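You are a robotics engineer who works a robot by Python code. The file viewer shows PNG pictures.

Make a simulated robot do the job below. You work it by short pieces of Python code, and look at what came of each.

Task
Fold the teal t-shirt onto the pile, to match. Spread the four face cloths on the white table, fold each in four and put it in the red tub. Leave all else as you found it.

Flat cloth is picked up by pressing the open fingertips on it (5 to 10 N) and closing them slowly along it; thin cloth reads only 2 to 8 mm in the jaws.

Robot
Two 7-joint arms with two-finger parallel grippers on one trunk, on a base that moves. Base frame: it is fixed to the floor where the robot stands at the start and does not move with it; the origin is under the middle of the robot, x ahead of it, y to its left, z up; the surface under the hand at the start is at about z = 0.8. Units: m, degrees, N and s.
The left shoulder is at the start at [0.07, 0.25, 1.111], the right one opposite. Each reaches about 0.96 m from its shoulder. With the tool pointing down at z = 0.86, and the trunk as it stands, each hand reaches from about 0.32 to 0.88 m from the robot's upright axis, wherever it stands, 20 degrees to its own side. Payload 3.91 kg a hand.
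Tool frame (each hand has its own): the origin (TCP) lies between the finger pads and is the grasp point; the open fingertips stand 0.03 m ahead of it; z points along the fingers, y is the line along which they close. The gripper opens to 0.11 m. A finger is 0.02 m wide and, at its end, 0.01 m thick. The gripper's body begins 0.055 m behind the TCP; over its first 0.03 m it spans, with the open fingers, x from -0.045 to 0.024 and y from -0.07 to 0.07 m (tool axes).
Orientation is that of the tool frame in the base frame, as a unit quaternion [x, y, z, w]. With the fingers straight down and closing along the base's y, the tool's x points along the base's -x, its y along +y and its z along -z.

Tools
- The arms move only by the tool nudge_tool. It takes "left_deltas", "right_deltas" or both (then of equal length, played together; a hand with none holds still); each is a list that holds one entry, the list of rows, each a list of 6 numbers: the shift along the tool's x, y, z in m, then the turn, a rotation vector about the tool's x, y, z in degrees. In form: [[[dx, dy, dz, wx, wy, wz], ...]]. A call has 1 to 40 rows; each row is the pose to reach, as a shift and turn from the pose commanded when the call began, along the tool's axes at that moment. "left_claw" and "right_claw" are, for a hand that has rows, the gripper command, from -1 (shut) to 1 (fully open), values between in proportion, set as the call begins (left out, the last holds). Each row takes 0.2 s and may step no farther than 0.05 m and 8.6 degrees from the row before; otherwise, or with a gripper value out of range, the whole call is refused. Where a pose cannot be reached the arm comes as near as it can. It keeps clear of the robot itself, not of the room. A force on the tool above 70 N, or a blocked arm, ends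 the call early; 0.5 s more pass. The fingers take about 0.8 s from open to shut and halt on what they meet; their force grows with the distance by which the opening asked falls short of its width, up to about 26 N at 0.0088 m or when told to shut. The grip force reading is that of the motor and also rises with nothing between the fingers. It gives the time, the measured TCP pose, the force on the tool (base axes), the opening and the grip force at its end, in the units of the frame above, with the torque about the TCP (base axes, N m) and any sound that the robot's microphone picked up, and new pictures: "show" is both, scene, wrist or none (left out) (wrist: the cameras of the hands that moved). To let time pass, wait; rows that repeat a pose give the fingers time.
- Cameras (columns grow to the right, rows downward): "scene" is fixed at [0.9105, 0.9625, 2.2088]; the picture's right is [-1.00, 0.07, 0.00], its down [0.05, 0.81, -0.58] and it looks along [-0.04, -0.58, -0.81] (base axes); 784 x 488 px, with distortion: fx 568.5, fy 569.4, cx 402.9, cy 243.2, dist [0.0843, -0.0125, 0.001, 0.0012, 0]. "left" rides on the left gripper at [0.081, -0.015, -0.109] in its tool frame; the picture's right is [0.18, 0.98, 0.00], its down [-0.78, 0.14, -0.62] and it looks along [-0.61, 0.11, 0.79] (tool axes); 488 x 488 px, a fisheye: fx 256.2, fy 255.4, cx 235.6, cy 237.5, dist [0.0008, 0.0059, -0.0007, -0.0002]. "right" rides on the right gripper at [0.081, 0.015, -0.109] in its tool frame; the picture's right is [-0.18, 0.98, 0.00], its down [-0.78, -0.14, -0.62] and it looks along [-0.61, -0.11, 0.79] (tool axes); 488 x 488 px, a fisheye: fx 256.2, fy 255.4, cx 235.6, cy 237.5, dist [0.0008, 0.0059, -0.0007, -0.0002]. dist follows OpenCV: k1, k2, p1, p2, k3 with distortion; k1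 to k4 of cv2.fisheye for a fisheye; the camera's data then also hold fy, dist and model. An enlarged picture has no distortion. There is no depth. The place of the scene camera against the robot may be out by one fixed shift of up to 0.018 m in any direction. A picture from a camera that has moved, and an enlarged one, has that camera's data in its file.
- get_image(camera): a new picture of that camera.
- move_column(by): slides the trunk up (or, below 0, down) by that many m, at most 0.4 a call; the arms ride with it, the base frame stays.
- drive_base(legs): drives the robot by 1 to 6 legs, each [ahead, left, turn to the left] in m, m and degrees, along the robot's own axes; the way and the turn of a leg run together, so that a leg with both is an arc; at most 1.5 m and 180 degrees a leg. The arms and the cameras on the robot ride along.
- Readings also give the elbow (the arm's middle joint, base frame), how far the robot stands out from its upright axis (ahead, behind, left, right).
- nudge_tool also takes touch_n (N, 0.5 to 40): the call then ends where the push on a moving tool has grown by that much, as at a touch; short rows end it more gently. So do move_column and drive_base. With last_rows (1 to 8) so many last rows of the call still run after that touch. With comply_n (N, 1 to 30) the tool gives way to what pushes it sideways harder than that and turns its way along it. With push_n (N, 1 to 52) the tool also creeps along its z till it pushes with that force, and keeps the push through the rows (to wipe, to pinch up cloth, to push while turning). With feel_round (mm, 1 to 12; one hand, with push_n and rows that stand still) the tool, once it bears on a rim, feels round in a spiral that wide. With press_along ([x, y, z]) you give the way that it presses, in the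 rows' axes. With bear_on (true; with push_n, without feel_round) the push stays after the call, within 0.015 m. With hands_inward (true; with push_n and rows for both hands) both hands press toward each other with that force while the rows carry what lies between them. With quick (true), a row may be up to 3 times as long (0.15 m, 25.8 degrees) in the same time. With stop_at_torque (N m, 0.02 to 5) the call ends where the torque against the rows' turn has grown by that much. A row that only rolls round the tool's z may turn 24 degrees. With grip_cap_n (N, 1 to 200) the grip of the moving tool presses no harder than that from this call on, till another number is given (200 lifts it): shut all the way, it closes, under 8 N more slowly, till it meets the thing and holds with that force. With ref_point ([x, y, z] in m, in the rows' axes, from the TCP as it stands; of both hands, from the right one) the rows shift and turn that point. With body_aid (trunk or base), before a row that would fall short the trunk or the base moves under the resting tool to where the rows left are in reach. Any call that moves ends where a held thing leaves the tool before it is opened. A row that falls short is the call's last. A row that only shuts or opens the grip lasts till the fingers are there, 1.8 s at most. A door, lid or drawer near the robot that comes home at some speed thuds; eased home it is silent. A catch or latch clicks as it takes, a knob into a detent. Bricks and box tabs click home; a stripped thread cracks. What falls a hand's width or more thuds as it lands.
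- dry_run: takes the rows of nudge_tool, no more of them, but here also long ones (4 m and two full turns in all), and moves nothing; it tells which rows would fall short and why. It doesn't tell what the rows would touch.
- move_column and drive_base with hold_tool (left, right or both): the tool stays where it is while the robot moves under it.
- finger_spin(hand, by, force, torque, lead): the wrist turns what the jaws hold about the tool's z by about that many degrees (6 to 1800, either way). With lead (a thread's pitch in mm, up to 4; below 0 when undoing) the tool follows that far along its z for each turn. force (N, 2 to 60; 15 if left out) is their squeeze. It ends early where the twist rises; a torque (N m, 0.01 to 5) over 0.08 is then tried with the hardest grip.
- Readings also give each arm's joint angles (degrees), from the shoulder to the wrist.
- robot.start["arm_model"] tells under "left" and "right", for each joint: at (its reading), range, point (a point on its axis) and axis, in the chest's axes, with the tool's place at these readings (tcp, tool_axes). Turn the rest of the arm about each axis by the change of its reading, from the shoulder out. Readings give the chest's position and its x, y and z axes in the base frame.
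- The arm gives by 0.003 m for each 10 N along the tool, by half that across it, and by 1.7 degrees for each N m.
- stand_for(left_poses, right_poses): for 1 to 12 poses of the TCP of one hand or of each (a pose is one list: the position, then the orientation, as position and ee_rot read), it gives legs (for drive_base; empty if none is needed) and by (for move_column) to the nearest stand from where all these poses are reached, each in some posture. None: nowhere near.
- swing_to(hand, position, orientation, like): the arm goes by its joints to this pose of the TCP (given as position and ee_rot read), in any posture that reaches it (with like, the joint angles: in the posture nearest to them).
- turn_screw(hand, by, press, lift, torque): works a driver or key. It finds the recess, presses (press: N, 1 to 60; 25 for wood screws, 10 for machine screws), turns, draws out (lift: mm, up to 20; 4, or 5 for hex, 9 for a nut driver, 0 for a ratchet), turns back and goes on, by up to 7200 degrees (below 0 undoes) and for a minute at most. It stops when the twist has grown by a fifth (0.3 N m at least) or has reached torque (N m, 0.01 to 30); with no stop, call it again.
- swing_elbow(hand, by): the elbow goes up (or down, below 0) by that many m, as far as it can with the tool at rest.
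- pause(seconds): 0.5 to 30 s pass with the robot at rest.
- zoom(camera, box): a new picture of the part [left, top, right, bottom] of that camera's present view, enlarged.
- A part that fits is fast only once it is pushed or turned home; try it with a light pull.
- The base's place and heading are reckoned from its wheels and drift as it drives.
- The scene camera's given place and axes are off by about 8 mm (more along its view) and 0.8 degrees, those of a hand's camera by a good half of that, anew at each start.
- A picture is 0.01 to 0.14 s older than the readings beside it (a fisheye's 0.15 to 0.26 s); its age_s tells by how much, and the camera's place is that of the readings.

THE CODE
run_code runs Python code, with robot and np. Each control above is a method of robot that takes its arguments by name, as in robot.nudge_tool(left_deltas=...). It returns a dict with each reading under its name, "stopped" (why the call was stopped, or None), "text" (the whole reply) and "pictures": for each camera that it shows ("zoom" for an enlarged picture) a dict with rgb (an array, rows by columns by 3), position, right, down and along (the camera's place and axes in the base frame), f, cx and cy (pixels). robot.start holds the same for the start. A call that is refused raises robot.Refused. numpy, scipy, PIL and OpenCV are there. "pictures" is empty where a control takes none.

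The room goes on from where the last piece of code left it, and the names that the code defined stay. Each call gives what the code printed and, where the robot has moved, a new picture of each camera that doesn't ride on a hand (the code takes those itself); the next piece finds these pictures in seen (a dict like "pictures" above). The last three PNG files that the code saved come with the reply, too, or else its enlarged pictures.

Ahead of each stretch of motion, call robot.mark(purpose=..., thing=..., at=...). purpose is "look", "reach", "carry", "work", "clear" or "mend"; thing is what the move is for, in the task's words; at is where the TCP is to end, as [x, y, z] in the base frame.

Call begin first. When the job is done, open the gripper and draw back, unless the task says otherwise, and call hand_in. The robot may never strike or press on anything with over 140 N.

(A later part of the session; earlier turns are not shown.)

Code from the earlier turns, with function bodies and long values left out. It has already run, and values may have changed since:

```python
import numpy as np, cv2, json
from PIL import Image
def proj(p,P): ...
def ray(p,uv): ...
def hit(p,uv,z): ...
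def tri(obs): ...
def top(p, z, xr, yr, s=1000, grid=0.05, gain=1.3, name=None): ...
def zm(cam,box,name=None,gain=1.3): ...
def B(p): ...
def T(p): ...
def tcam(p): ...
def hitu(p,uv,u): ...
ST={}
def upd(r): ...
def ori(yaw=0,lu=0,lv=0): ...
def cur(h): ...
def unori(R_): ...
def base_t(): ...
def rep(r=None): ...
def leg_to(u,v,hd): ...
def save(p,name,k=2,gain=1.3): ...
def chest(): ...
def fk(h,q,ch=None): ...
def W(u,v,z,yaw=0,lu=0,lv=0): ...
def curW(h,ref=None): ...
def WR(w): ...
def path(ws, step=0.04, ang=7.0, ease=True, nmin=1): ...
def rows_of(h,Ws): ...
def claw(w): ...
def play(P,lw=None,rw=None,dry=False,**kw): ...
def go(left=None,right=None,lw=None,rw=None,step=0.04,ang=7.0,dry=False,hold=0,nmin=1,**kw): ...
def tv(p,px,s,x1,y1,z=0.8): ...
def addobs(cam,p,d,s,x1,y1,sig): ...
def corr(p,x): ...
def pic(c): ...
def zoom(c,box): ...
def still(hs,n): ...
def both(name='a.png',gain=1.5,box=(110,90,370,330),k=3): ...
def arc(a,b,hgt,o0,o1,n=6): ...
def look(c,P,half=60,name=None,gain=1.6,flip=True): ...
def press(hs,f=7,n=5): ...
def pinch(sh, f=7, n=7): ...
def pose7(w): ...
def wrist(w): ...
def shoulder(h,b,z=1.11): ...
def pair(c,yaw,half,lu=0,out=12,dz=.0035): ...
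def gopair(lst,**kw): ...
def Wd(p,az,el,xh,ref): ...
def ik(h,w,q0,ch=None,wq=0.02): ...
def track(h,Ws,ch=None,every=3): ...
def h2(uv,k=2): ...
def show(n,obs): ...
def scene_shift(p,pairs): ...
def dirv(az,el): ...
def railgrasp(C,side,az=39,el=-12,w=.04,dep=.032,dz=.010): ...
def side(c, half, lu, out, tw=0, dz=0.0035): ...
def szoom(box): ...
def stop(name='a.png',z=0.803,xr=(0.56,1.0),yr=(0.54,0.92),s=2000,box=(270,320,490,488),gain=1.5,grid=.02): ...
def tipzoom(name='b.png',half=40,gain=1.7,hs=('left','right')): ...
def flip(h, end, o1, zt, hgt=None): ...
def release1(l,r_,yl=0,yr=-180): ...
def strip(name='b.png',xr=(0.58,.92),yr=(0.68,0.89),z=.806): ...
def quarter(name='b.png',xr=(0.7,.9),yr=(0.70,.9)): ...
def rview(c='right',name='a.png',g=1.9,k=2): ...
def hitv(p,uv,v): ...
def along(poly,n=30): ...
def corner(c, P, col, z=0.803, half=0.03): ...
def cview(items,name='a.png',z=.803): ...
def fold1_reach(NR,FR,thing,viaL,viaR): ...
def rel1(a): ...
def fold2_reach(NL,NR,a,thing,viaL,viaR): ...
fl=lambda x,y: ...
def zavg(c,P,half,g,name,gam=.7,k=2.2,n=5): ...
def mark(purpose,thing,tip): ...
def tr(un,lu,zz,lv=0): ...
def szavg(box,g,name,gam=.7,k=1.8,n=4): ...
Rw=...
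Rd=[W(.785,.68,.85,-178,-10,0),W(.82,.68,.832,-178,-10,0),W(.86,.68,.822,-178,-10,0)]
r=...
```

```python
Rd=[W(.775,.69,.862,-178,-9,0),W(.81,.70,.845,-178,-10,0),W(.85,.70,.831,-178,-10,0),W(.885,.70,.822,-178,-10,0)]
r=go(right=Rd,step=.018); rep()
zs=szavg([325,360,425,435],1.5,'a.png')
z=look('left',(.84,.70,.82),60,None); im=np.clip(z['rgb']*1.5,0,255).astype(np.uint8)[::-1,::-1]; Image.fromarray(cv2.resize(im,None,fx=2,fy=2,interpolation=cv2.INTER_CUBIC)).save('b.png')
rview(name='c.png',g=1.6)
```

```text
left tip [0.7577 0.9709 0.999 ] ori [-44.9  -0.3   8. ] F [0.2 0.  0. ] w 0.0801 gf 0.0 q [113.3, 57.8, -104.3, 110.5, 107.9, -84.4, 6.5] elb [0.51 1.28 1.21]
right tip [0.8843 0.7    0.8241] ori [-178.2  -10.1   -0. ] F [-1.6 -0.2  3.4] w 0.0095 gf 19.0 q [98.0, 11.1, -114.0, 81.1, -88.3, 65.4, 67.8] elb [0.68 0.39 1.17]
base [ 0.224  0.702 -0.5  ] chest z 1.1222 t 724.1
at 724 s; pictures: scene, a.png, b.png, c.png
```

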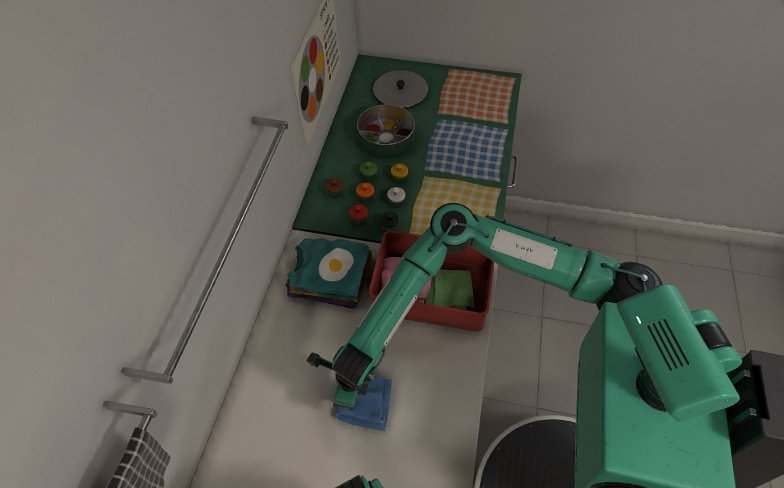

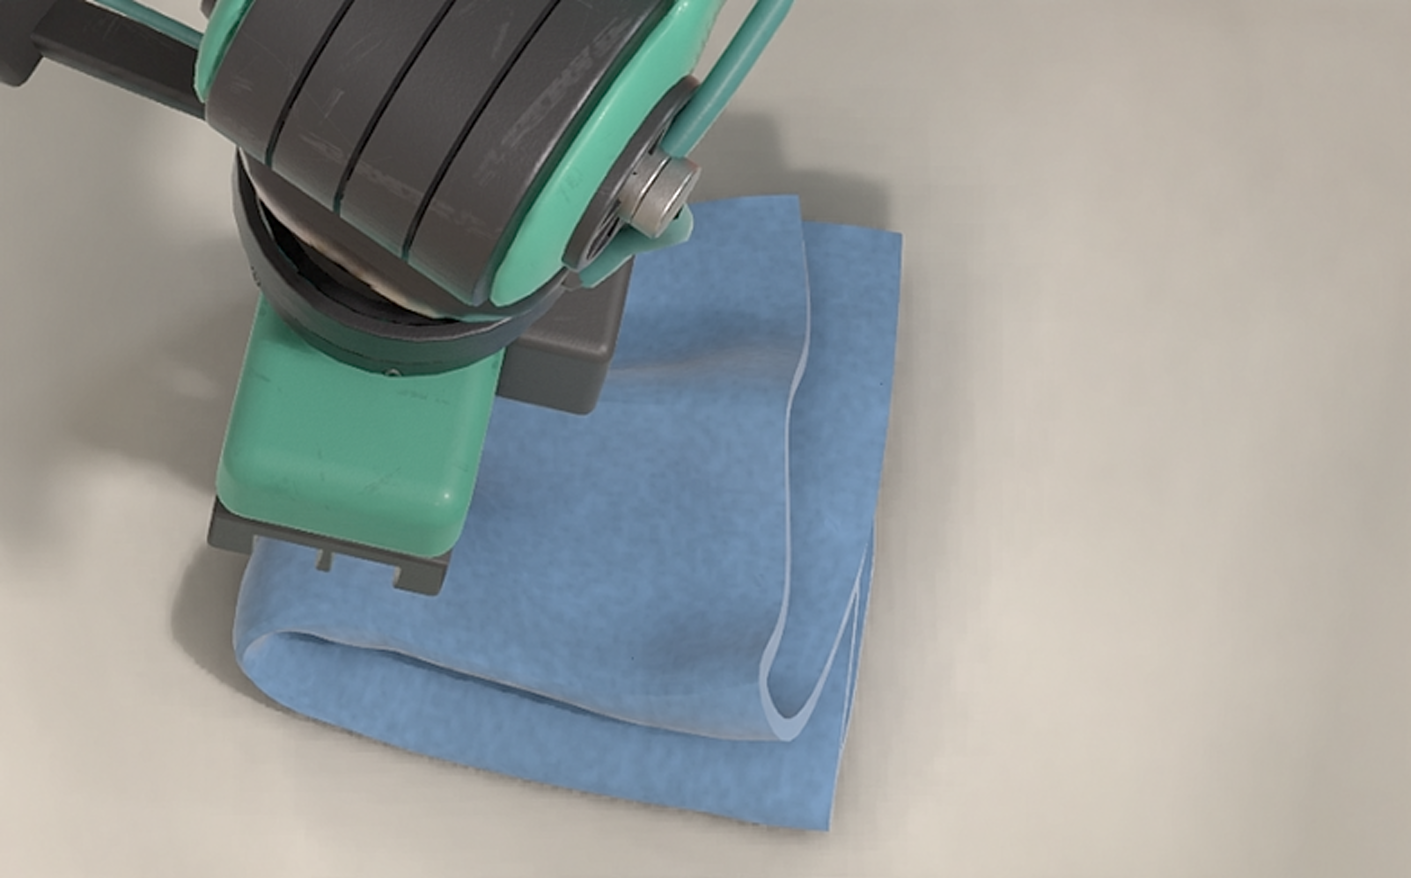

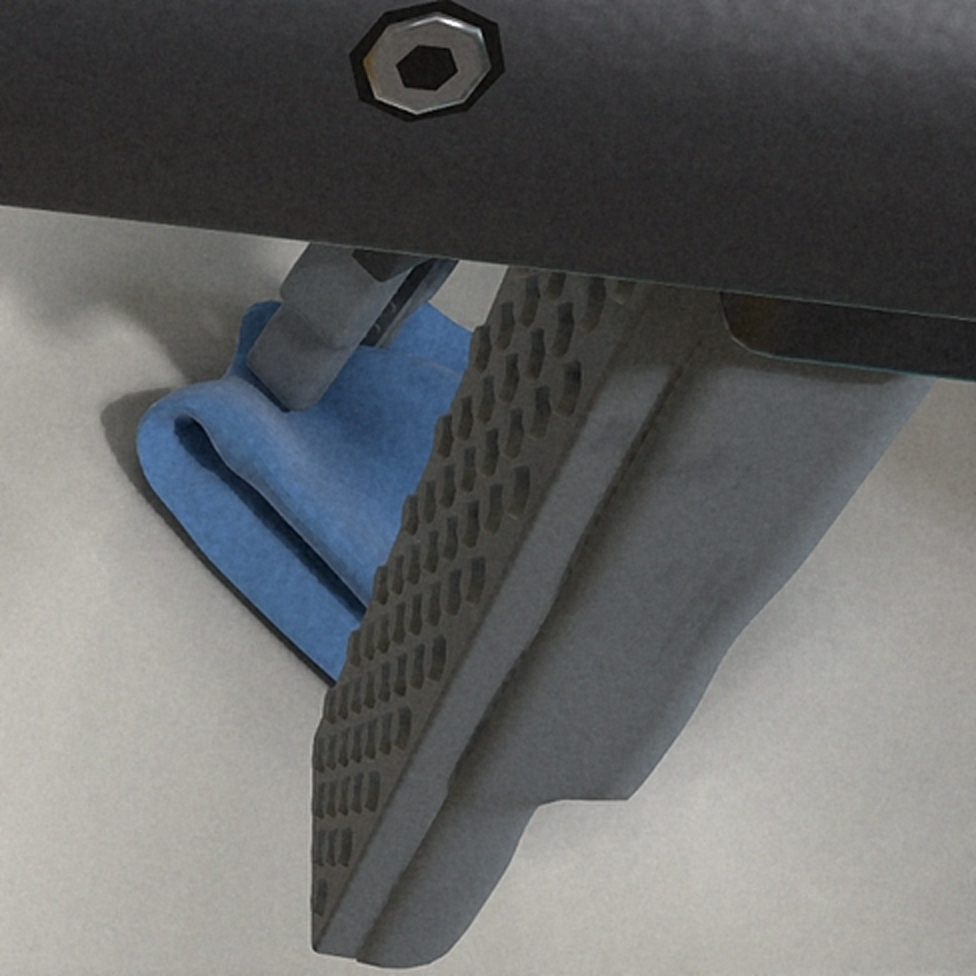

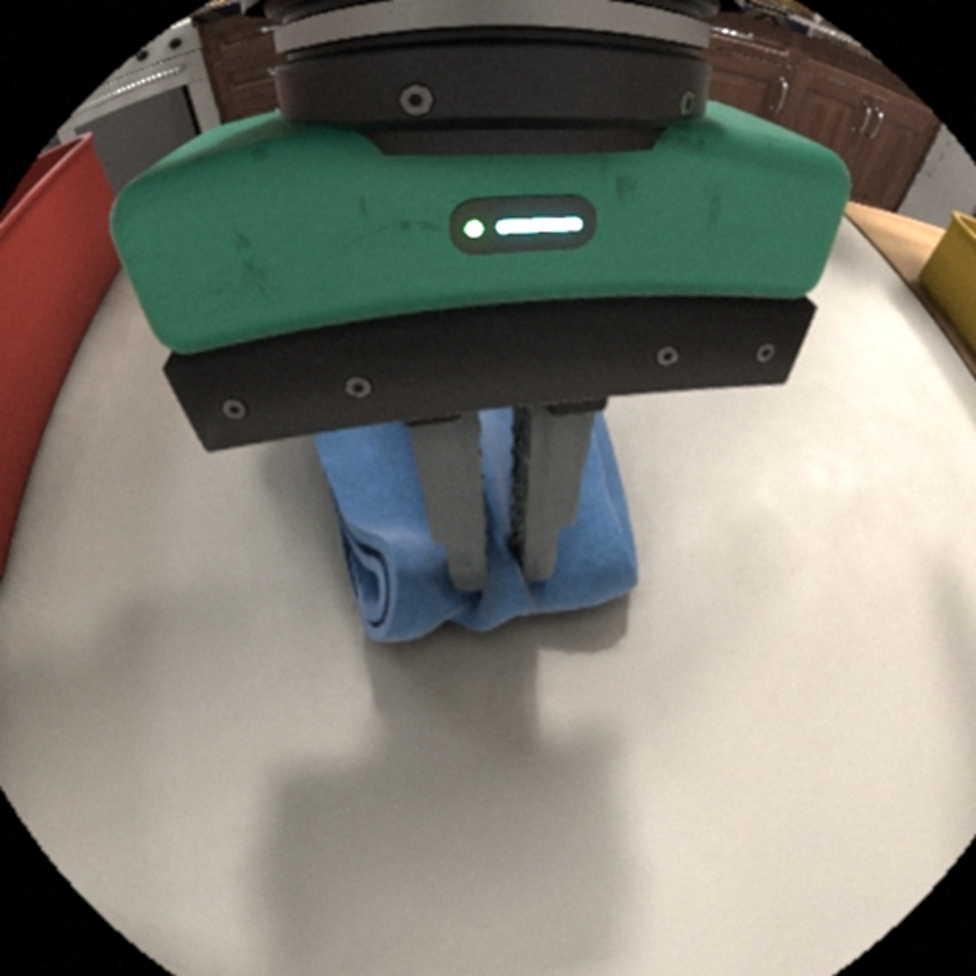

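```python
w=curW('right',-178)
r=play({'right':[W(.8845,.70,.822-.0016*(i+1),-178,-10,0) for i in range(4)]},rw=.05); rep()
r=go(right=[W(.885,.70,.838,-178,-10,0)],step=.012); rep()
zs=szavg([325,360,425,435],1.5,'a.png')
top(pic('right'),.815,(.80,.94),(.61,.80),s=4500,grid=.02,gain=1.7,name='b.png')
rview(name='c.png',g=1.6)
```

```text
left tip [0.7577 0.971  0.999 ] ori [-44.9  -0.3   8. ] F [ 0.2  0.3 -0.1] w 0.0801 gf 0.1 q [113.3, 57.9, -104.3, 110.5, 107.9, -84.4, 6.5] elb [0.51 1.28 1.21]
right tip [0.8851 0.6994 0.8164] ori [-1.782e+02 -1.020e+01 -1.000e-01] F [1.  0.2 5.3] w 0.0493 gf 0.0 q [97.4, 11.0, -114.3, 80.8, -88.9, 64.8, 67.9] elb [0.68 0.39 1.17]
base [ 0.224  0.702 -0.5  ] chest z 1.1222 t 725.5
left tip [0.7578 0.9708 0.999 ] ori [-44.9  -0.3   8. ] F [0.2 0.4 0. ] w 0.0801 gf 0.2 q [113.3, 57.9, -104.3, 110.5, 107.9, -84.4, 6.5] elb [0.51 1.28 1.21]
right tip [0.8845 0.7004 0.8352] ori [-1.776e+02 -9.600e+00  1.000e-01] F [-0.3 -0.3 -0.1] w 0.0496 gf 0.0 q [98.7, 11.2, -113.2, 81.1, -87.2, 66.7, 66.6] elb [0.68 0.39 1.18]
base [ 0.224  0.702 -0.5  ] chest z 1.1221 t 726.4
at 726 s; pictures: scene, a.png, b.png, c.png
```

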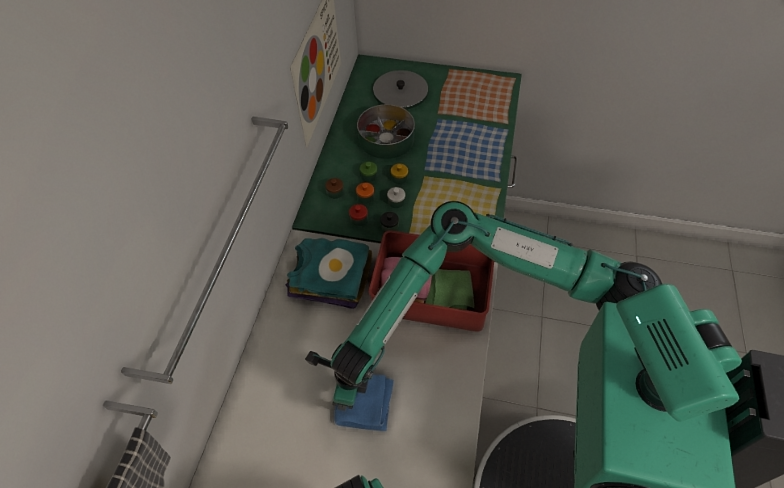

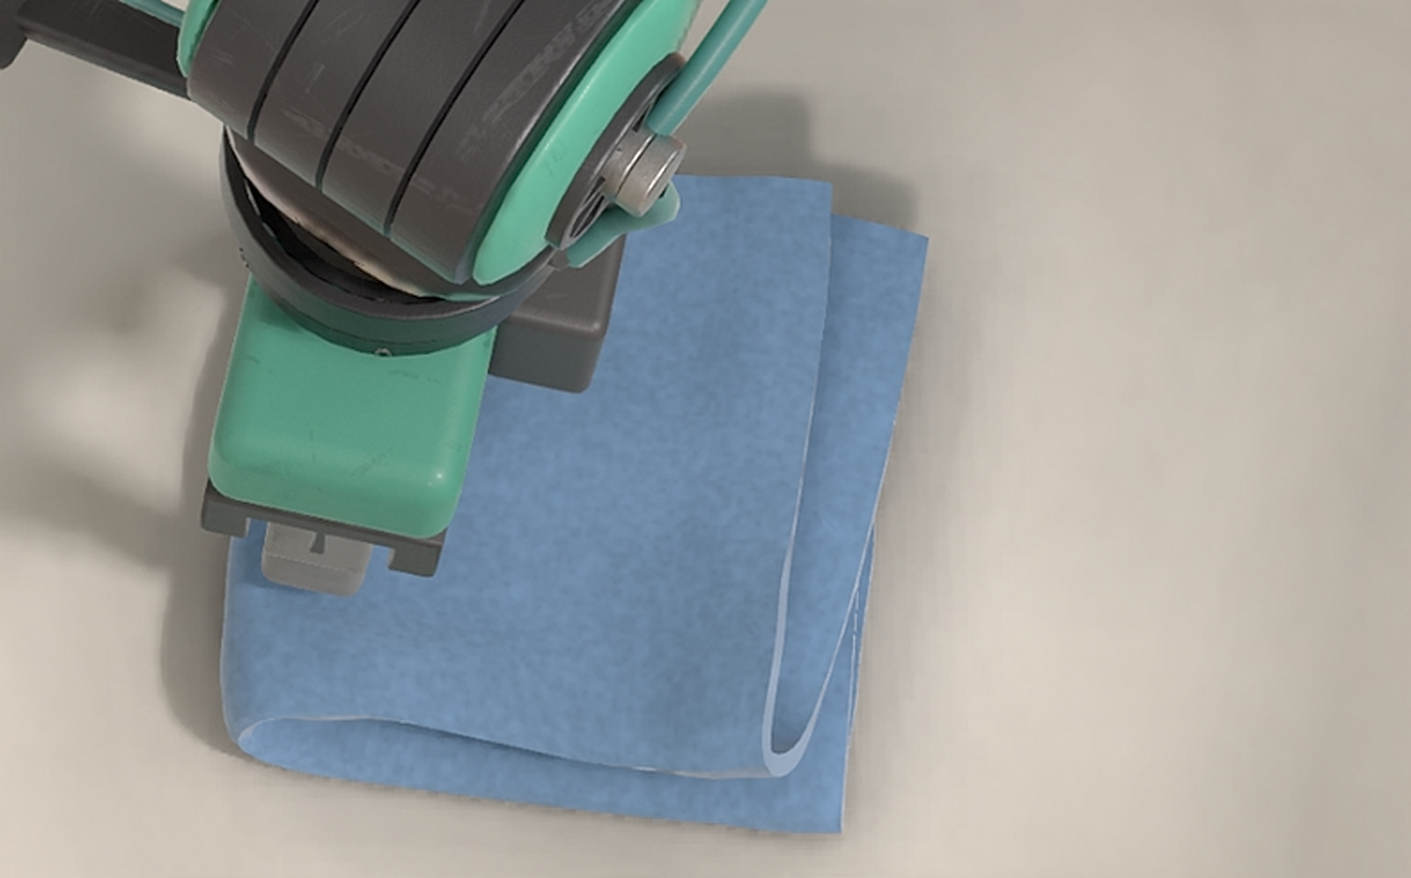

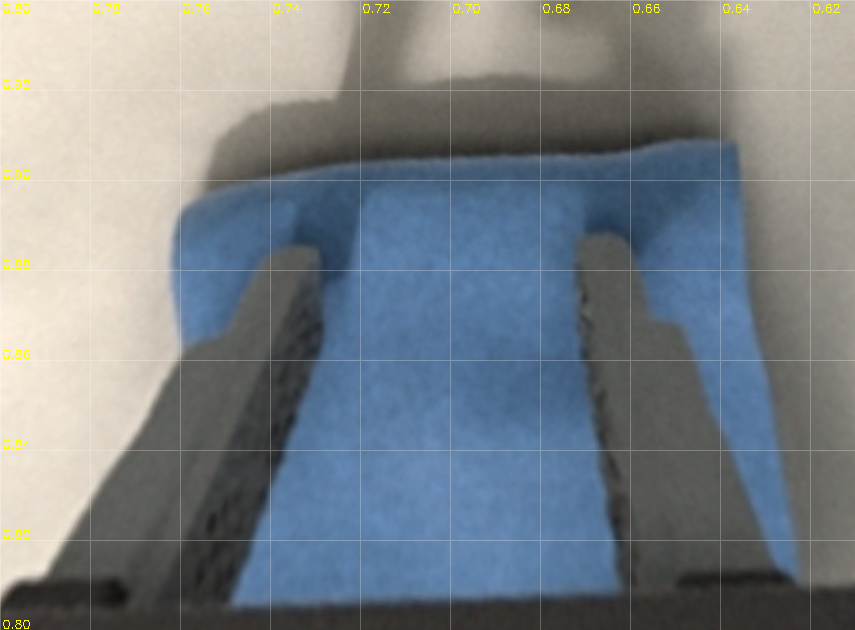

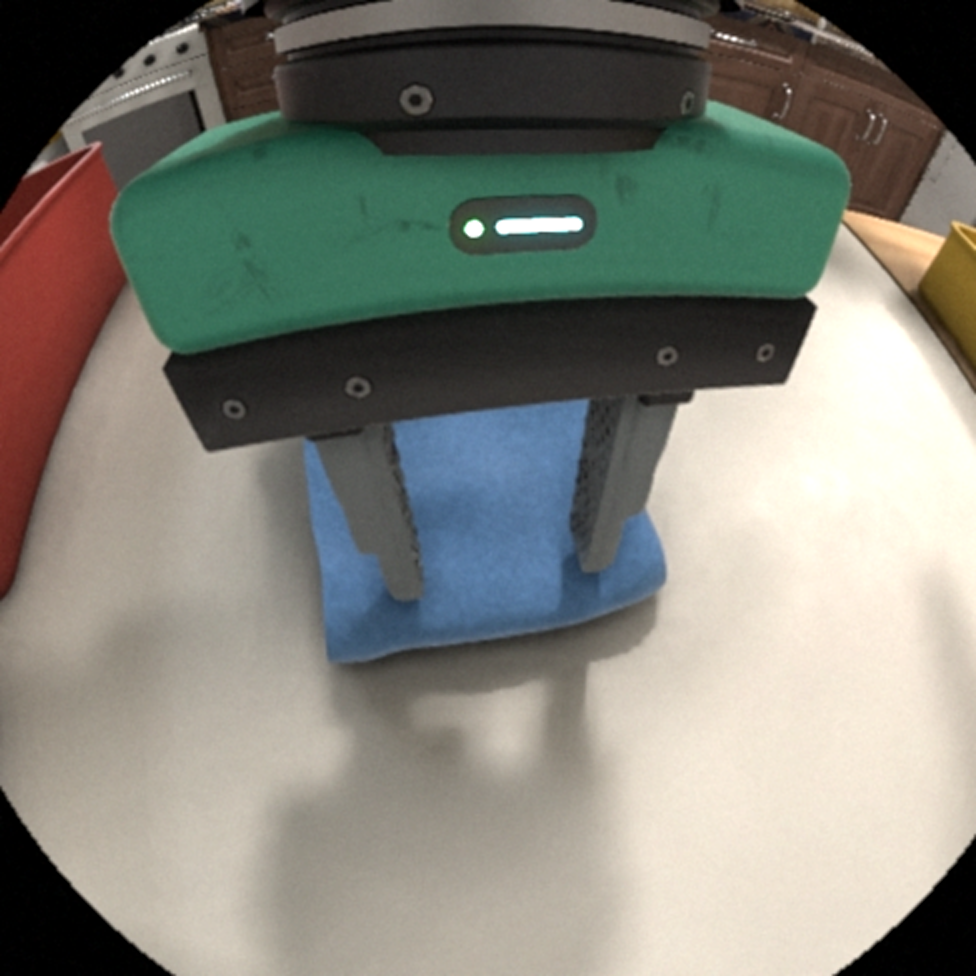

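```python
mark('mend','blue face cloth',[.858,.695,.815])
Rw=[W(.878,.699,.85,-150,-7,0),W(.862,.696,.848,-100,-1,0),W(.858,.695,.836,-86,0,0)]
r=go(right=Rw,dry=True)
if 'short' not in r['text']:
    r=go(right=Rw,rw=.066,ang=8.3); rep()
    top(pic('right'),.815,(.75,.94),(.61,.80),s=4500,grid=.02,gain=1.7,name='b.png')
    rview(name='c.png',g=1.6)
```

```text
15 rows: every row is in reach
left tip [0.7579 0.9709 0.9989] ori [-44.9  -0.3   8. ] F [ 0.2  0.1 -0.1] w 0.0801 gf 0.0 q [113.2, 57.9, -104.4, 110.6, 107.8, -84.3, 6.6] elb [0.51 1.28 1.21]
right tip [0.8578 0.6945 0.8364] ori [-86.1  -0.    0.2] F [-0.5 -0.3 -0.2] w 0.0655 gf 0.0 q [95.3, 12.6, -107.7, 79.3, -81.9, 74.9, -29.5] elb [0.68 0.38 1.15]
base [ 0.224  0.702 -0.5  ] chest z 1.1229 t 729.4
at 729 s; pictures: scene, b.png, c.png
```

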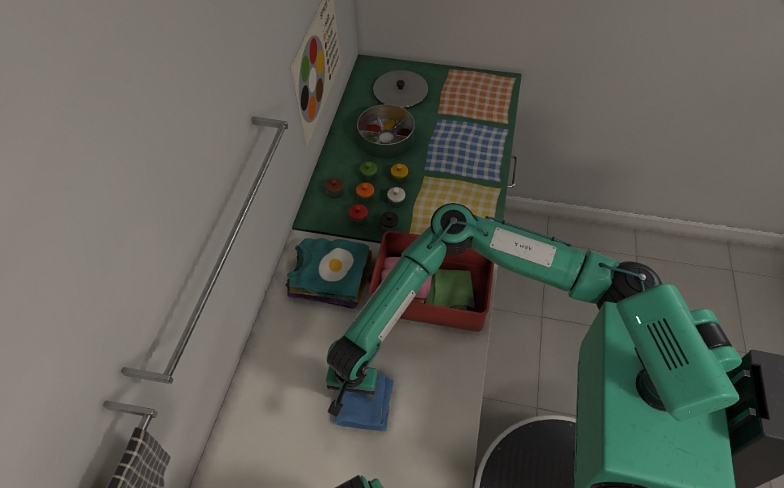

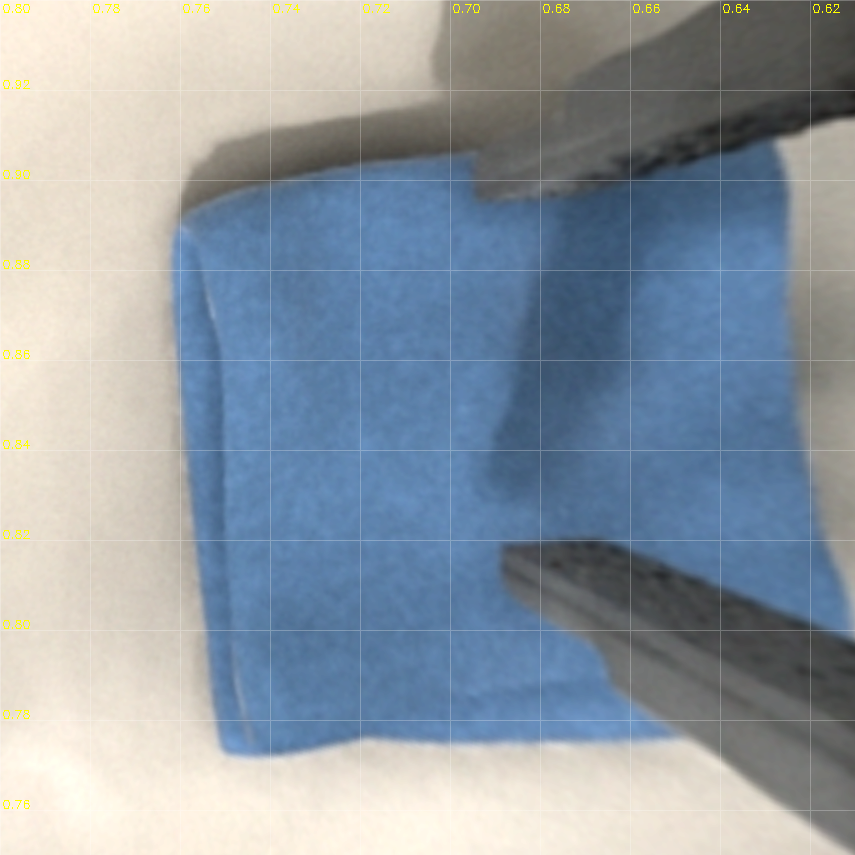

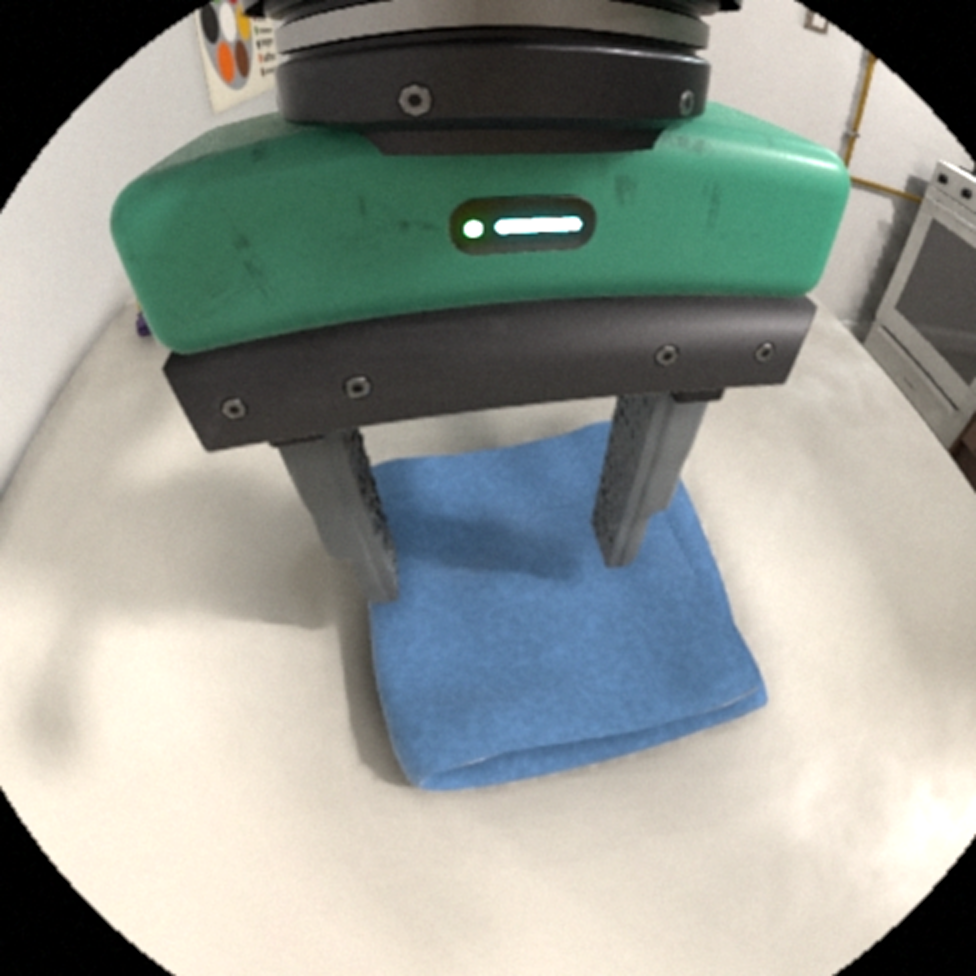

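```python
r=go(right=[W(.8535,.690,.820,-86,0,0)],step=.012)
r=press(['right'],f=7,n=4)
r=pinch({'right':[0,0]},f=7,n=9); print(curW('right',-90).round(3),ST['right_grip_width'],ST['right_finger_force'])
rview(name='b.png',g=1.6)
if ST['right_grip_width']>.012:
    mark('mend','blue face cloth',[.685,.343,.845])
    r=go(right=[W(.85,.686,.85,-86,0,0),W(.835,.66,.93,-87,0,0)],step=.022); rep()
    rview(name='c.png',g=1.6)
    z=look('left',(.83,.66,.91),55,None); im=np.clip(z['rgb']*1.5,0,255).astype(np.uint8)[::-1,::-1]; Image.fromarray(cv2.resize(im,None,fx=2,fy=2,interpolation=cv2.INTER_CUBIC)).save('a.png')
```

```text
[ 8.5400e-01  6.9100e-01  8.1600e-01 -8.5927e+01  2.6000e-02 -1.6000e-01] 0.0182 25.9
left tip [0.7579 0.9711 0.9989] ori [-44.9  -0.3   8. ] F [0.1 0.1 0.1] w 0.0801 gf 0.0 q [113.2, 57.9, -104.4, 110.5, 107.8, -84.3, 6.5] elb [0.51 1.28 1.21]
right tip [0.8344 0.6593 0.9258] ori [-87.1  -0.1   0.1] F [-0.5 -0.3 -0.7] w 0.0176 gf 24.3 q [102.5, 19.8, -103.6, 88.5, -78.3, 81.0, -26.9] elb [0.66 0.33 1.2 ]
base [ 0.224  0.702 -0.5  ] chest z 1.1229 t 739.0
at 740 s; pictures: scene, b.png, c.png, a.png
```

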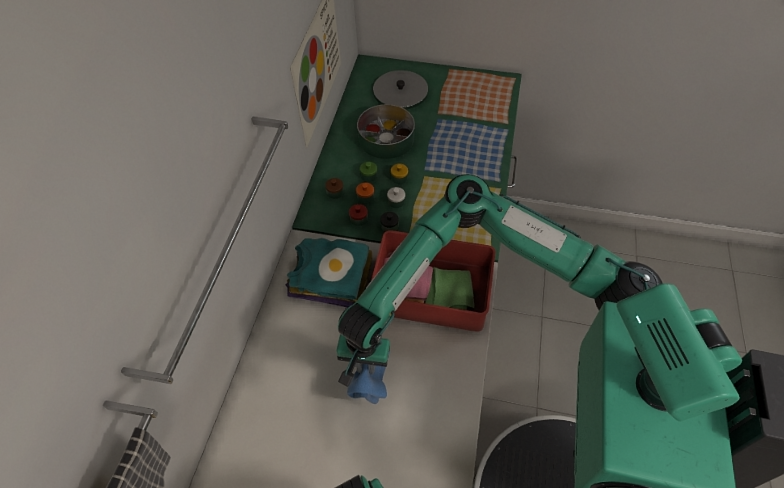

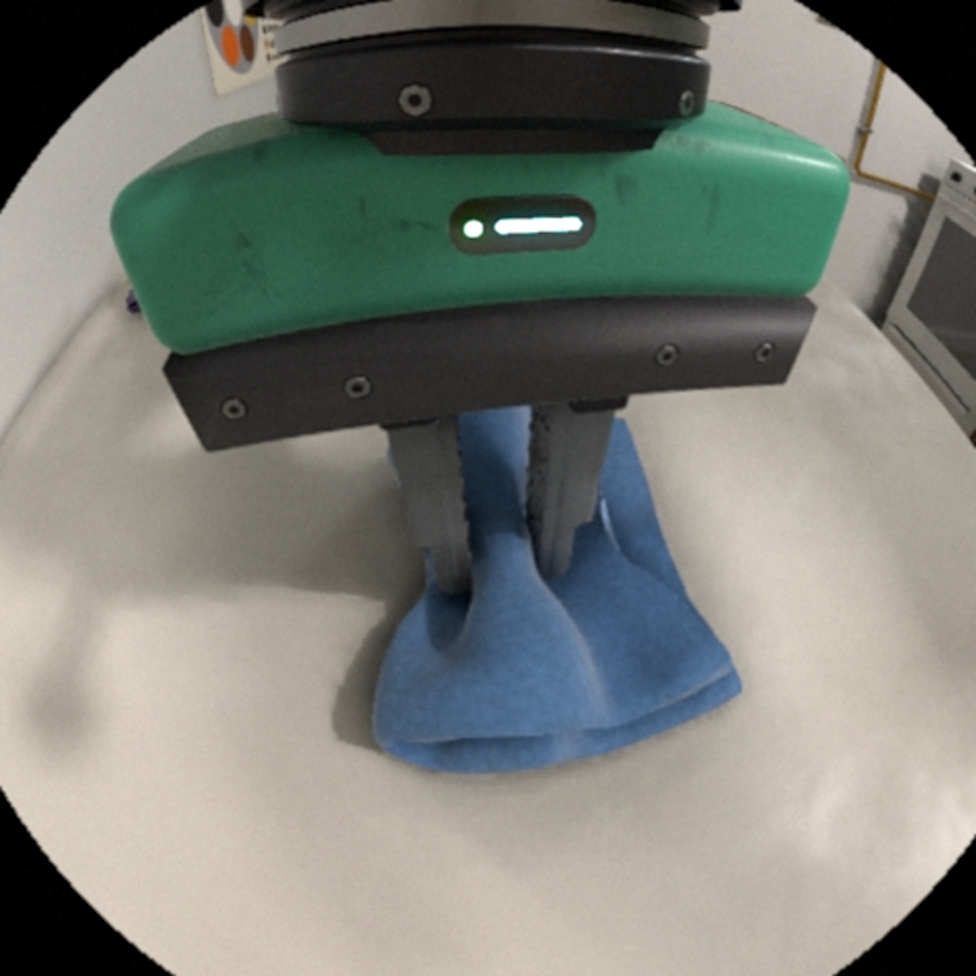

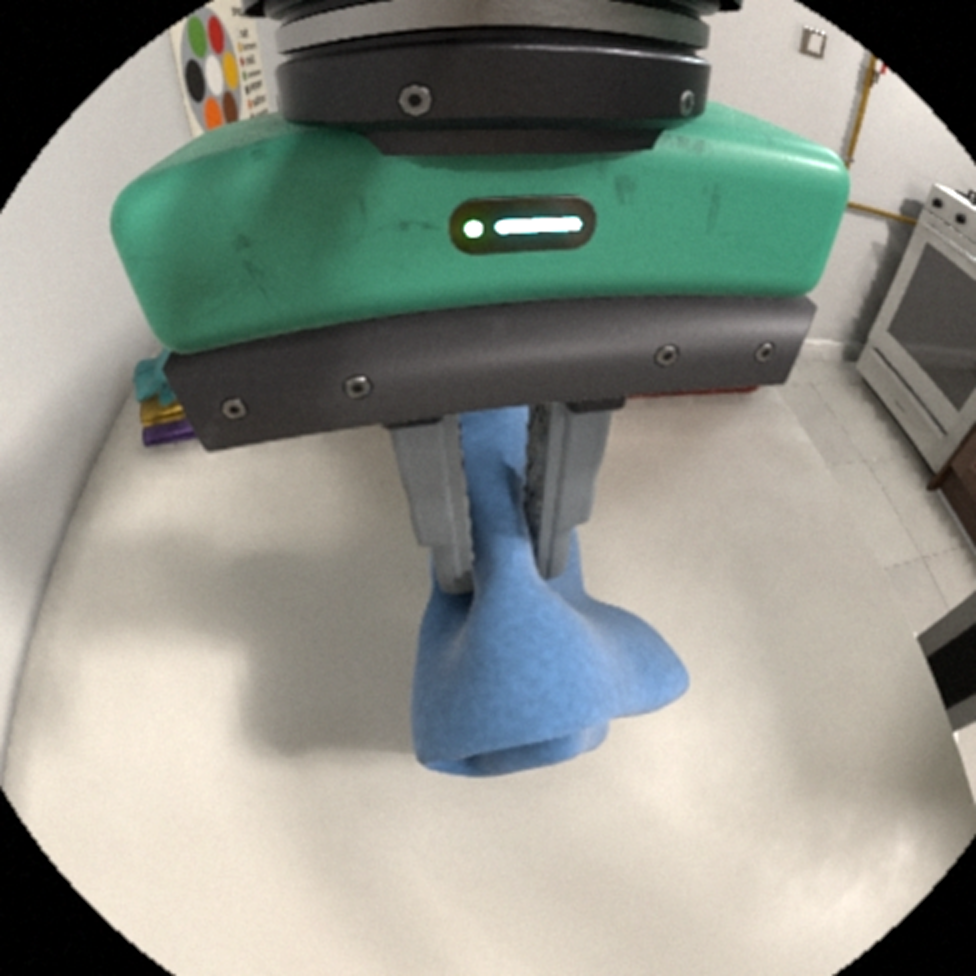

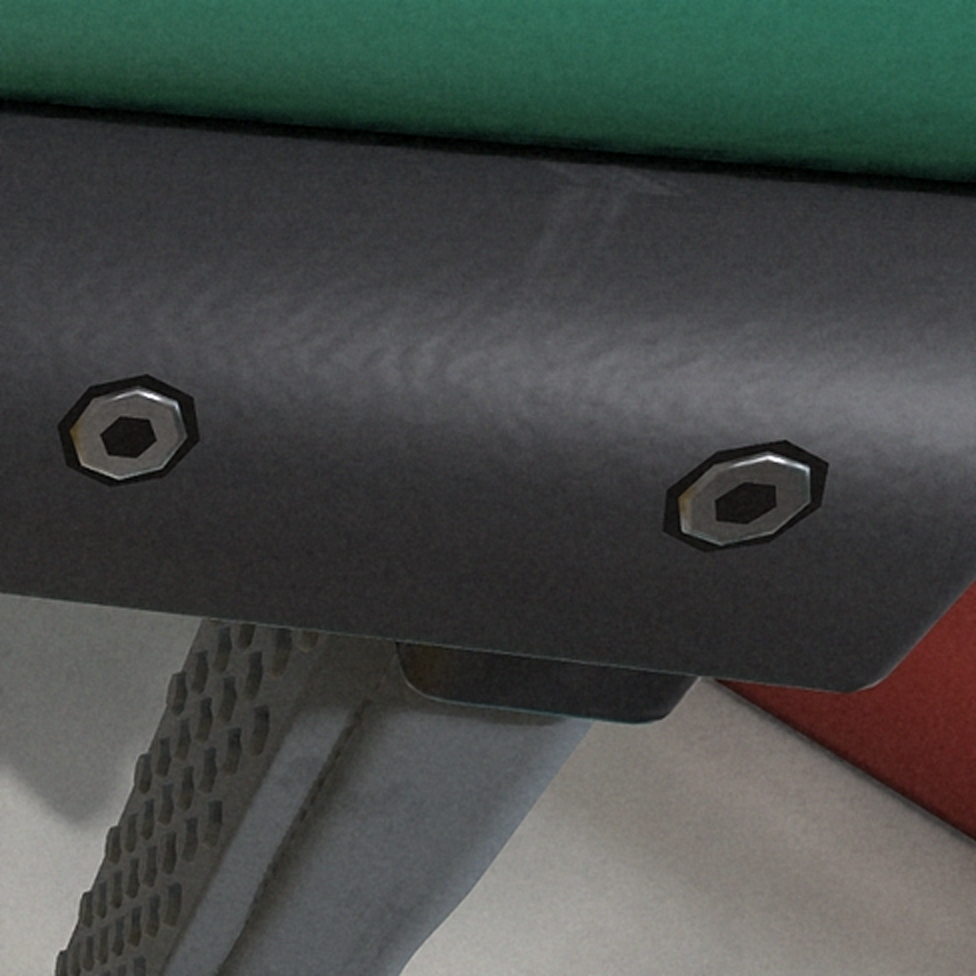

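```python
zs=szavg([335,358,400,412],1.5,'a.png')
zr=look('right',(.83,.70,.90),85,None); im=np.clip(zr['rgb']*1.6,0,255).astype(np.uint8)[::-1,::-1]; Image.fromarray(cv2.resize(im,None,fx=2,fy=2,interpolation=cv2.INTER_CUBIC)).save('b.png')
```

```text
at 740 s; pictures: a.png, b.png
```

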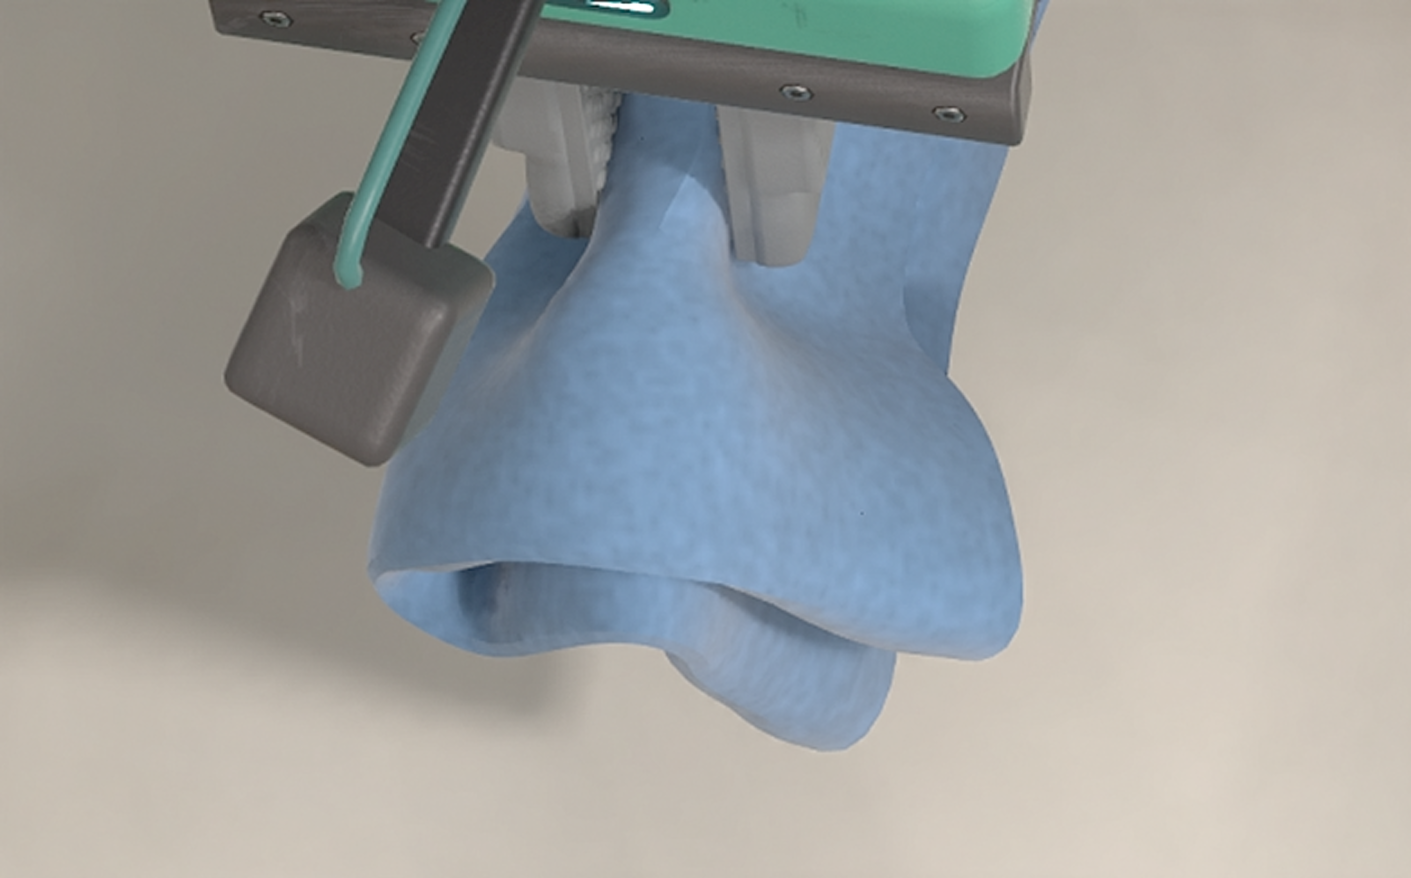

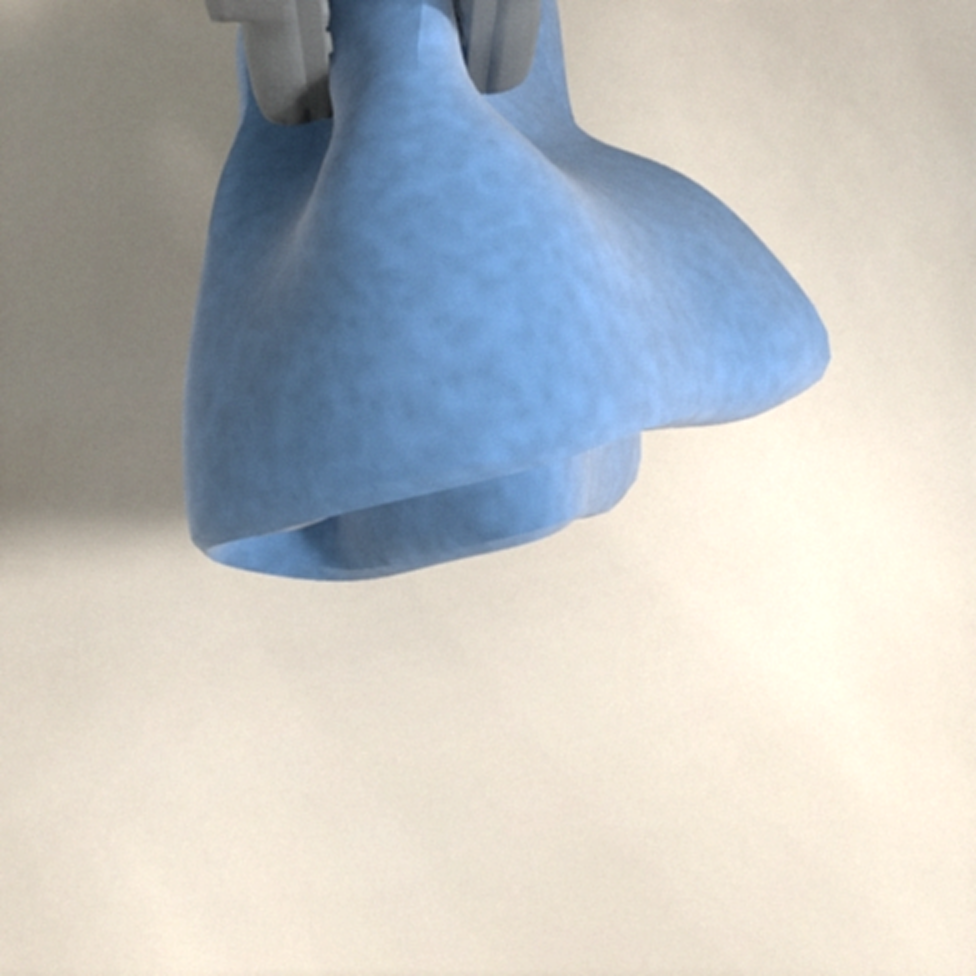

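```python
mark('mend','blue face cloth',[.67,.338,.852])
Rw=[W(.79,.60,.985,-87,0,0),W(.70,.46,1.005,-86,0,0),W(.642,.35,.975,-85,0,0),W(.633,.339,.925,-85,0,0),W(.634,.338,.893,-85,0,0)]
Rd=[W(.65,.338,.868,-85,-2,0),W(.671,.338,.854,-85,-3,0)]
r=go(right=Rw+Rd,dry=True)
if 'short' not in r['text']:
    r=go(right=Rw,step=.028); rep()
    szavg([415,250,495,320],2.0,'b.png')
    r=go(right=Rd,step=.012); rep()
    zs=szavg([415,250,495,320],2.0,'a.png')
    rview(name='c.png',g=2.0)
```

```text
15 rows: every row is in reach
left tip [0.7581 0.9697 0.9991] ori [-44.9  -0.3   8. ] F [0.  0.2 0. ] w 0.0801 gf 0.0 q [113.3, 57.8, -104.3, 110.3, 108.0, -84.5, 6.4] elb [0.51 1.28 1.21]
right tip [0.6348 0.3382 0.892 ] ori [-85.1   0.   -0. ] F [-0.6 -0.5 -0.2] w 0.0176 gf 23.3 q [109.2, 77.7, -112.5, 130.2, -89.4, 84.6, -43.7] elb [0.39 0.06 1.15]
base [ 0.224  0.702 -0.5  ] chest z 1.1211 t 744.7
left tip [0.758  0.9697 0.9992] ori [-44.9  -0.4   8. ] F [0.1 0.2 0.1] w 0.0801 gf 0.1 q [113.3, 57.8, -104.3, 110.3, 108.0, -84.5, 6.4] elb [0.51 1.28 1.21]
right tip [0.6706 0.3381 0.8546] ori [-84.9  -2.8  -0.1] F [-0.8 -0.2  0.6] w 0.0176 gf 23.2 q [104.0, 74.3, -113.7, 125.6, -95.1, 77.5, -44.4] elb [0.41 0.07 1.14]
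base [ 0.224  0.702 -0.5  ] chest z 1.1211 t 746.4
at 747 s; pictures: scene, b.png, a.png, c.png
```

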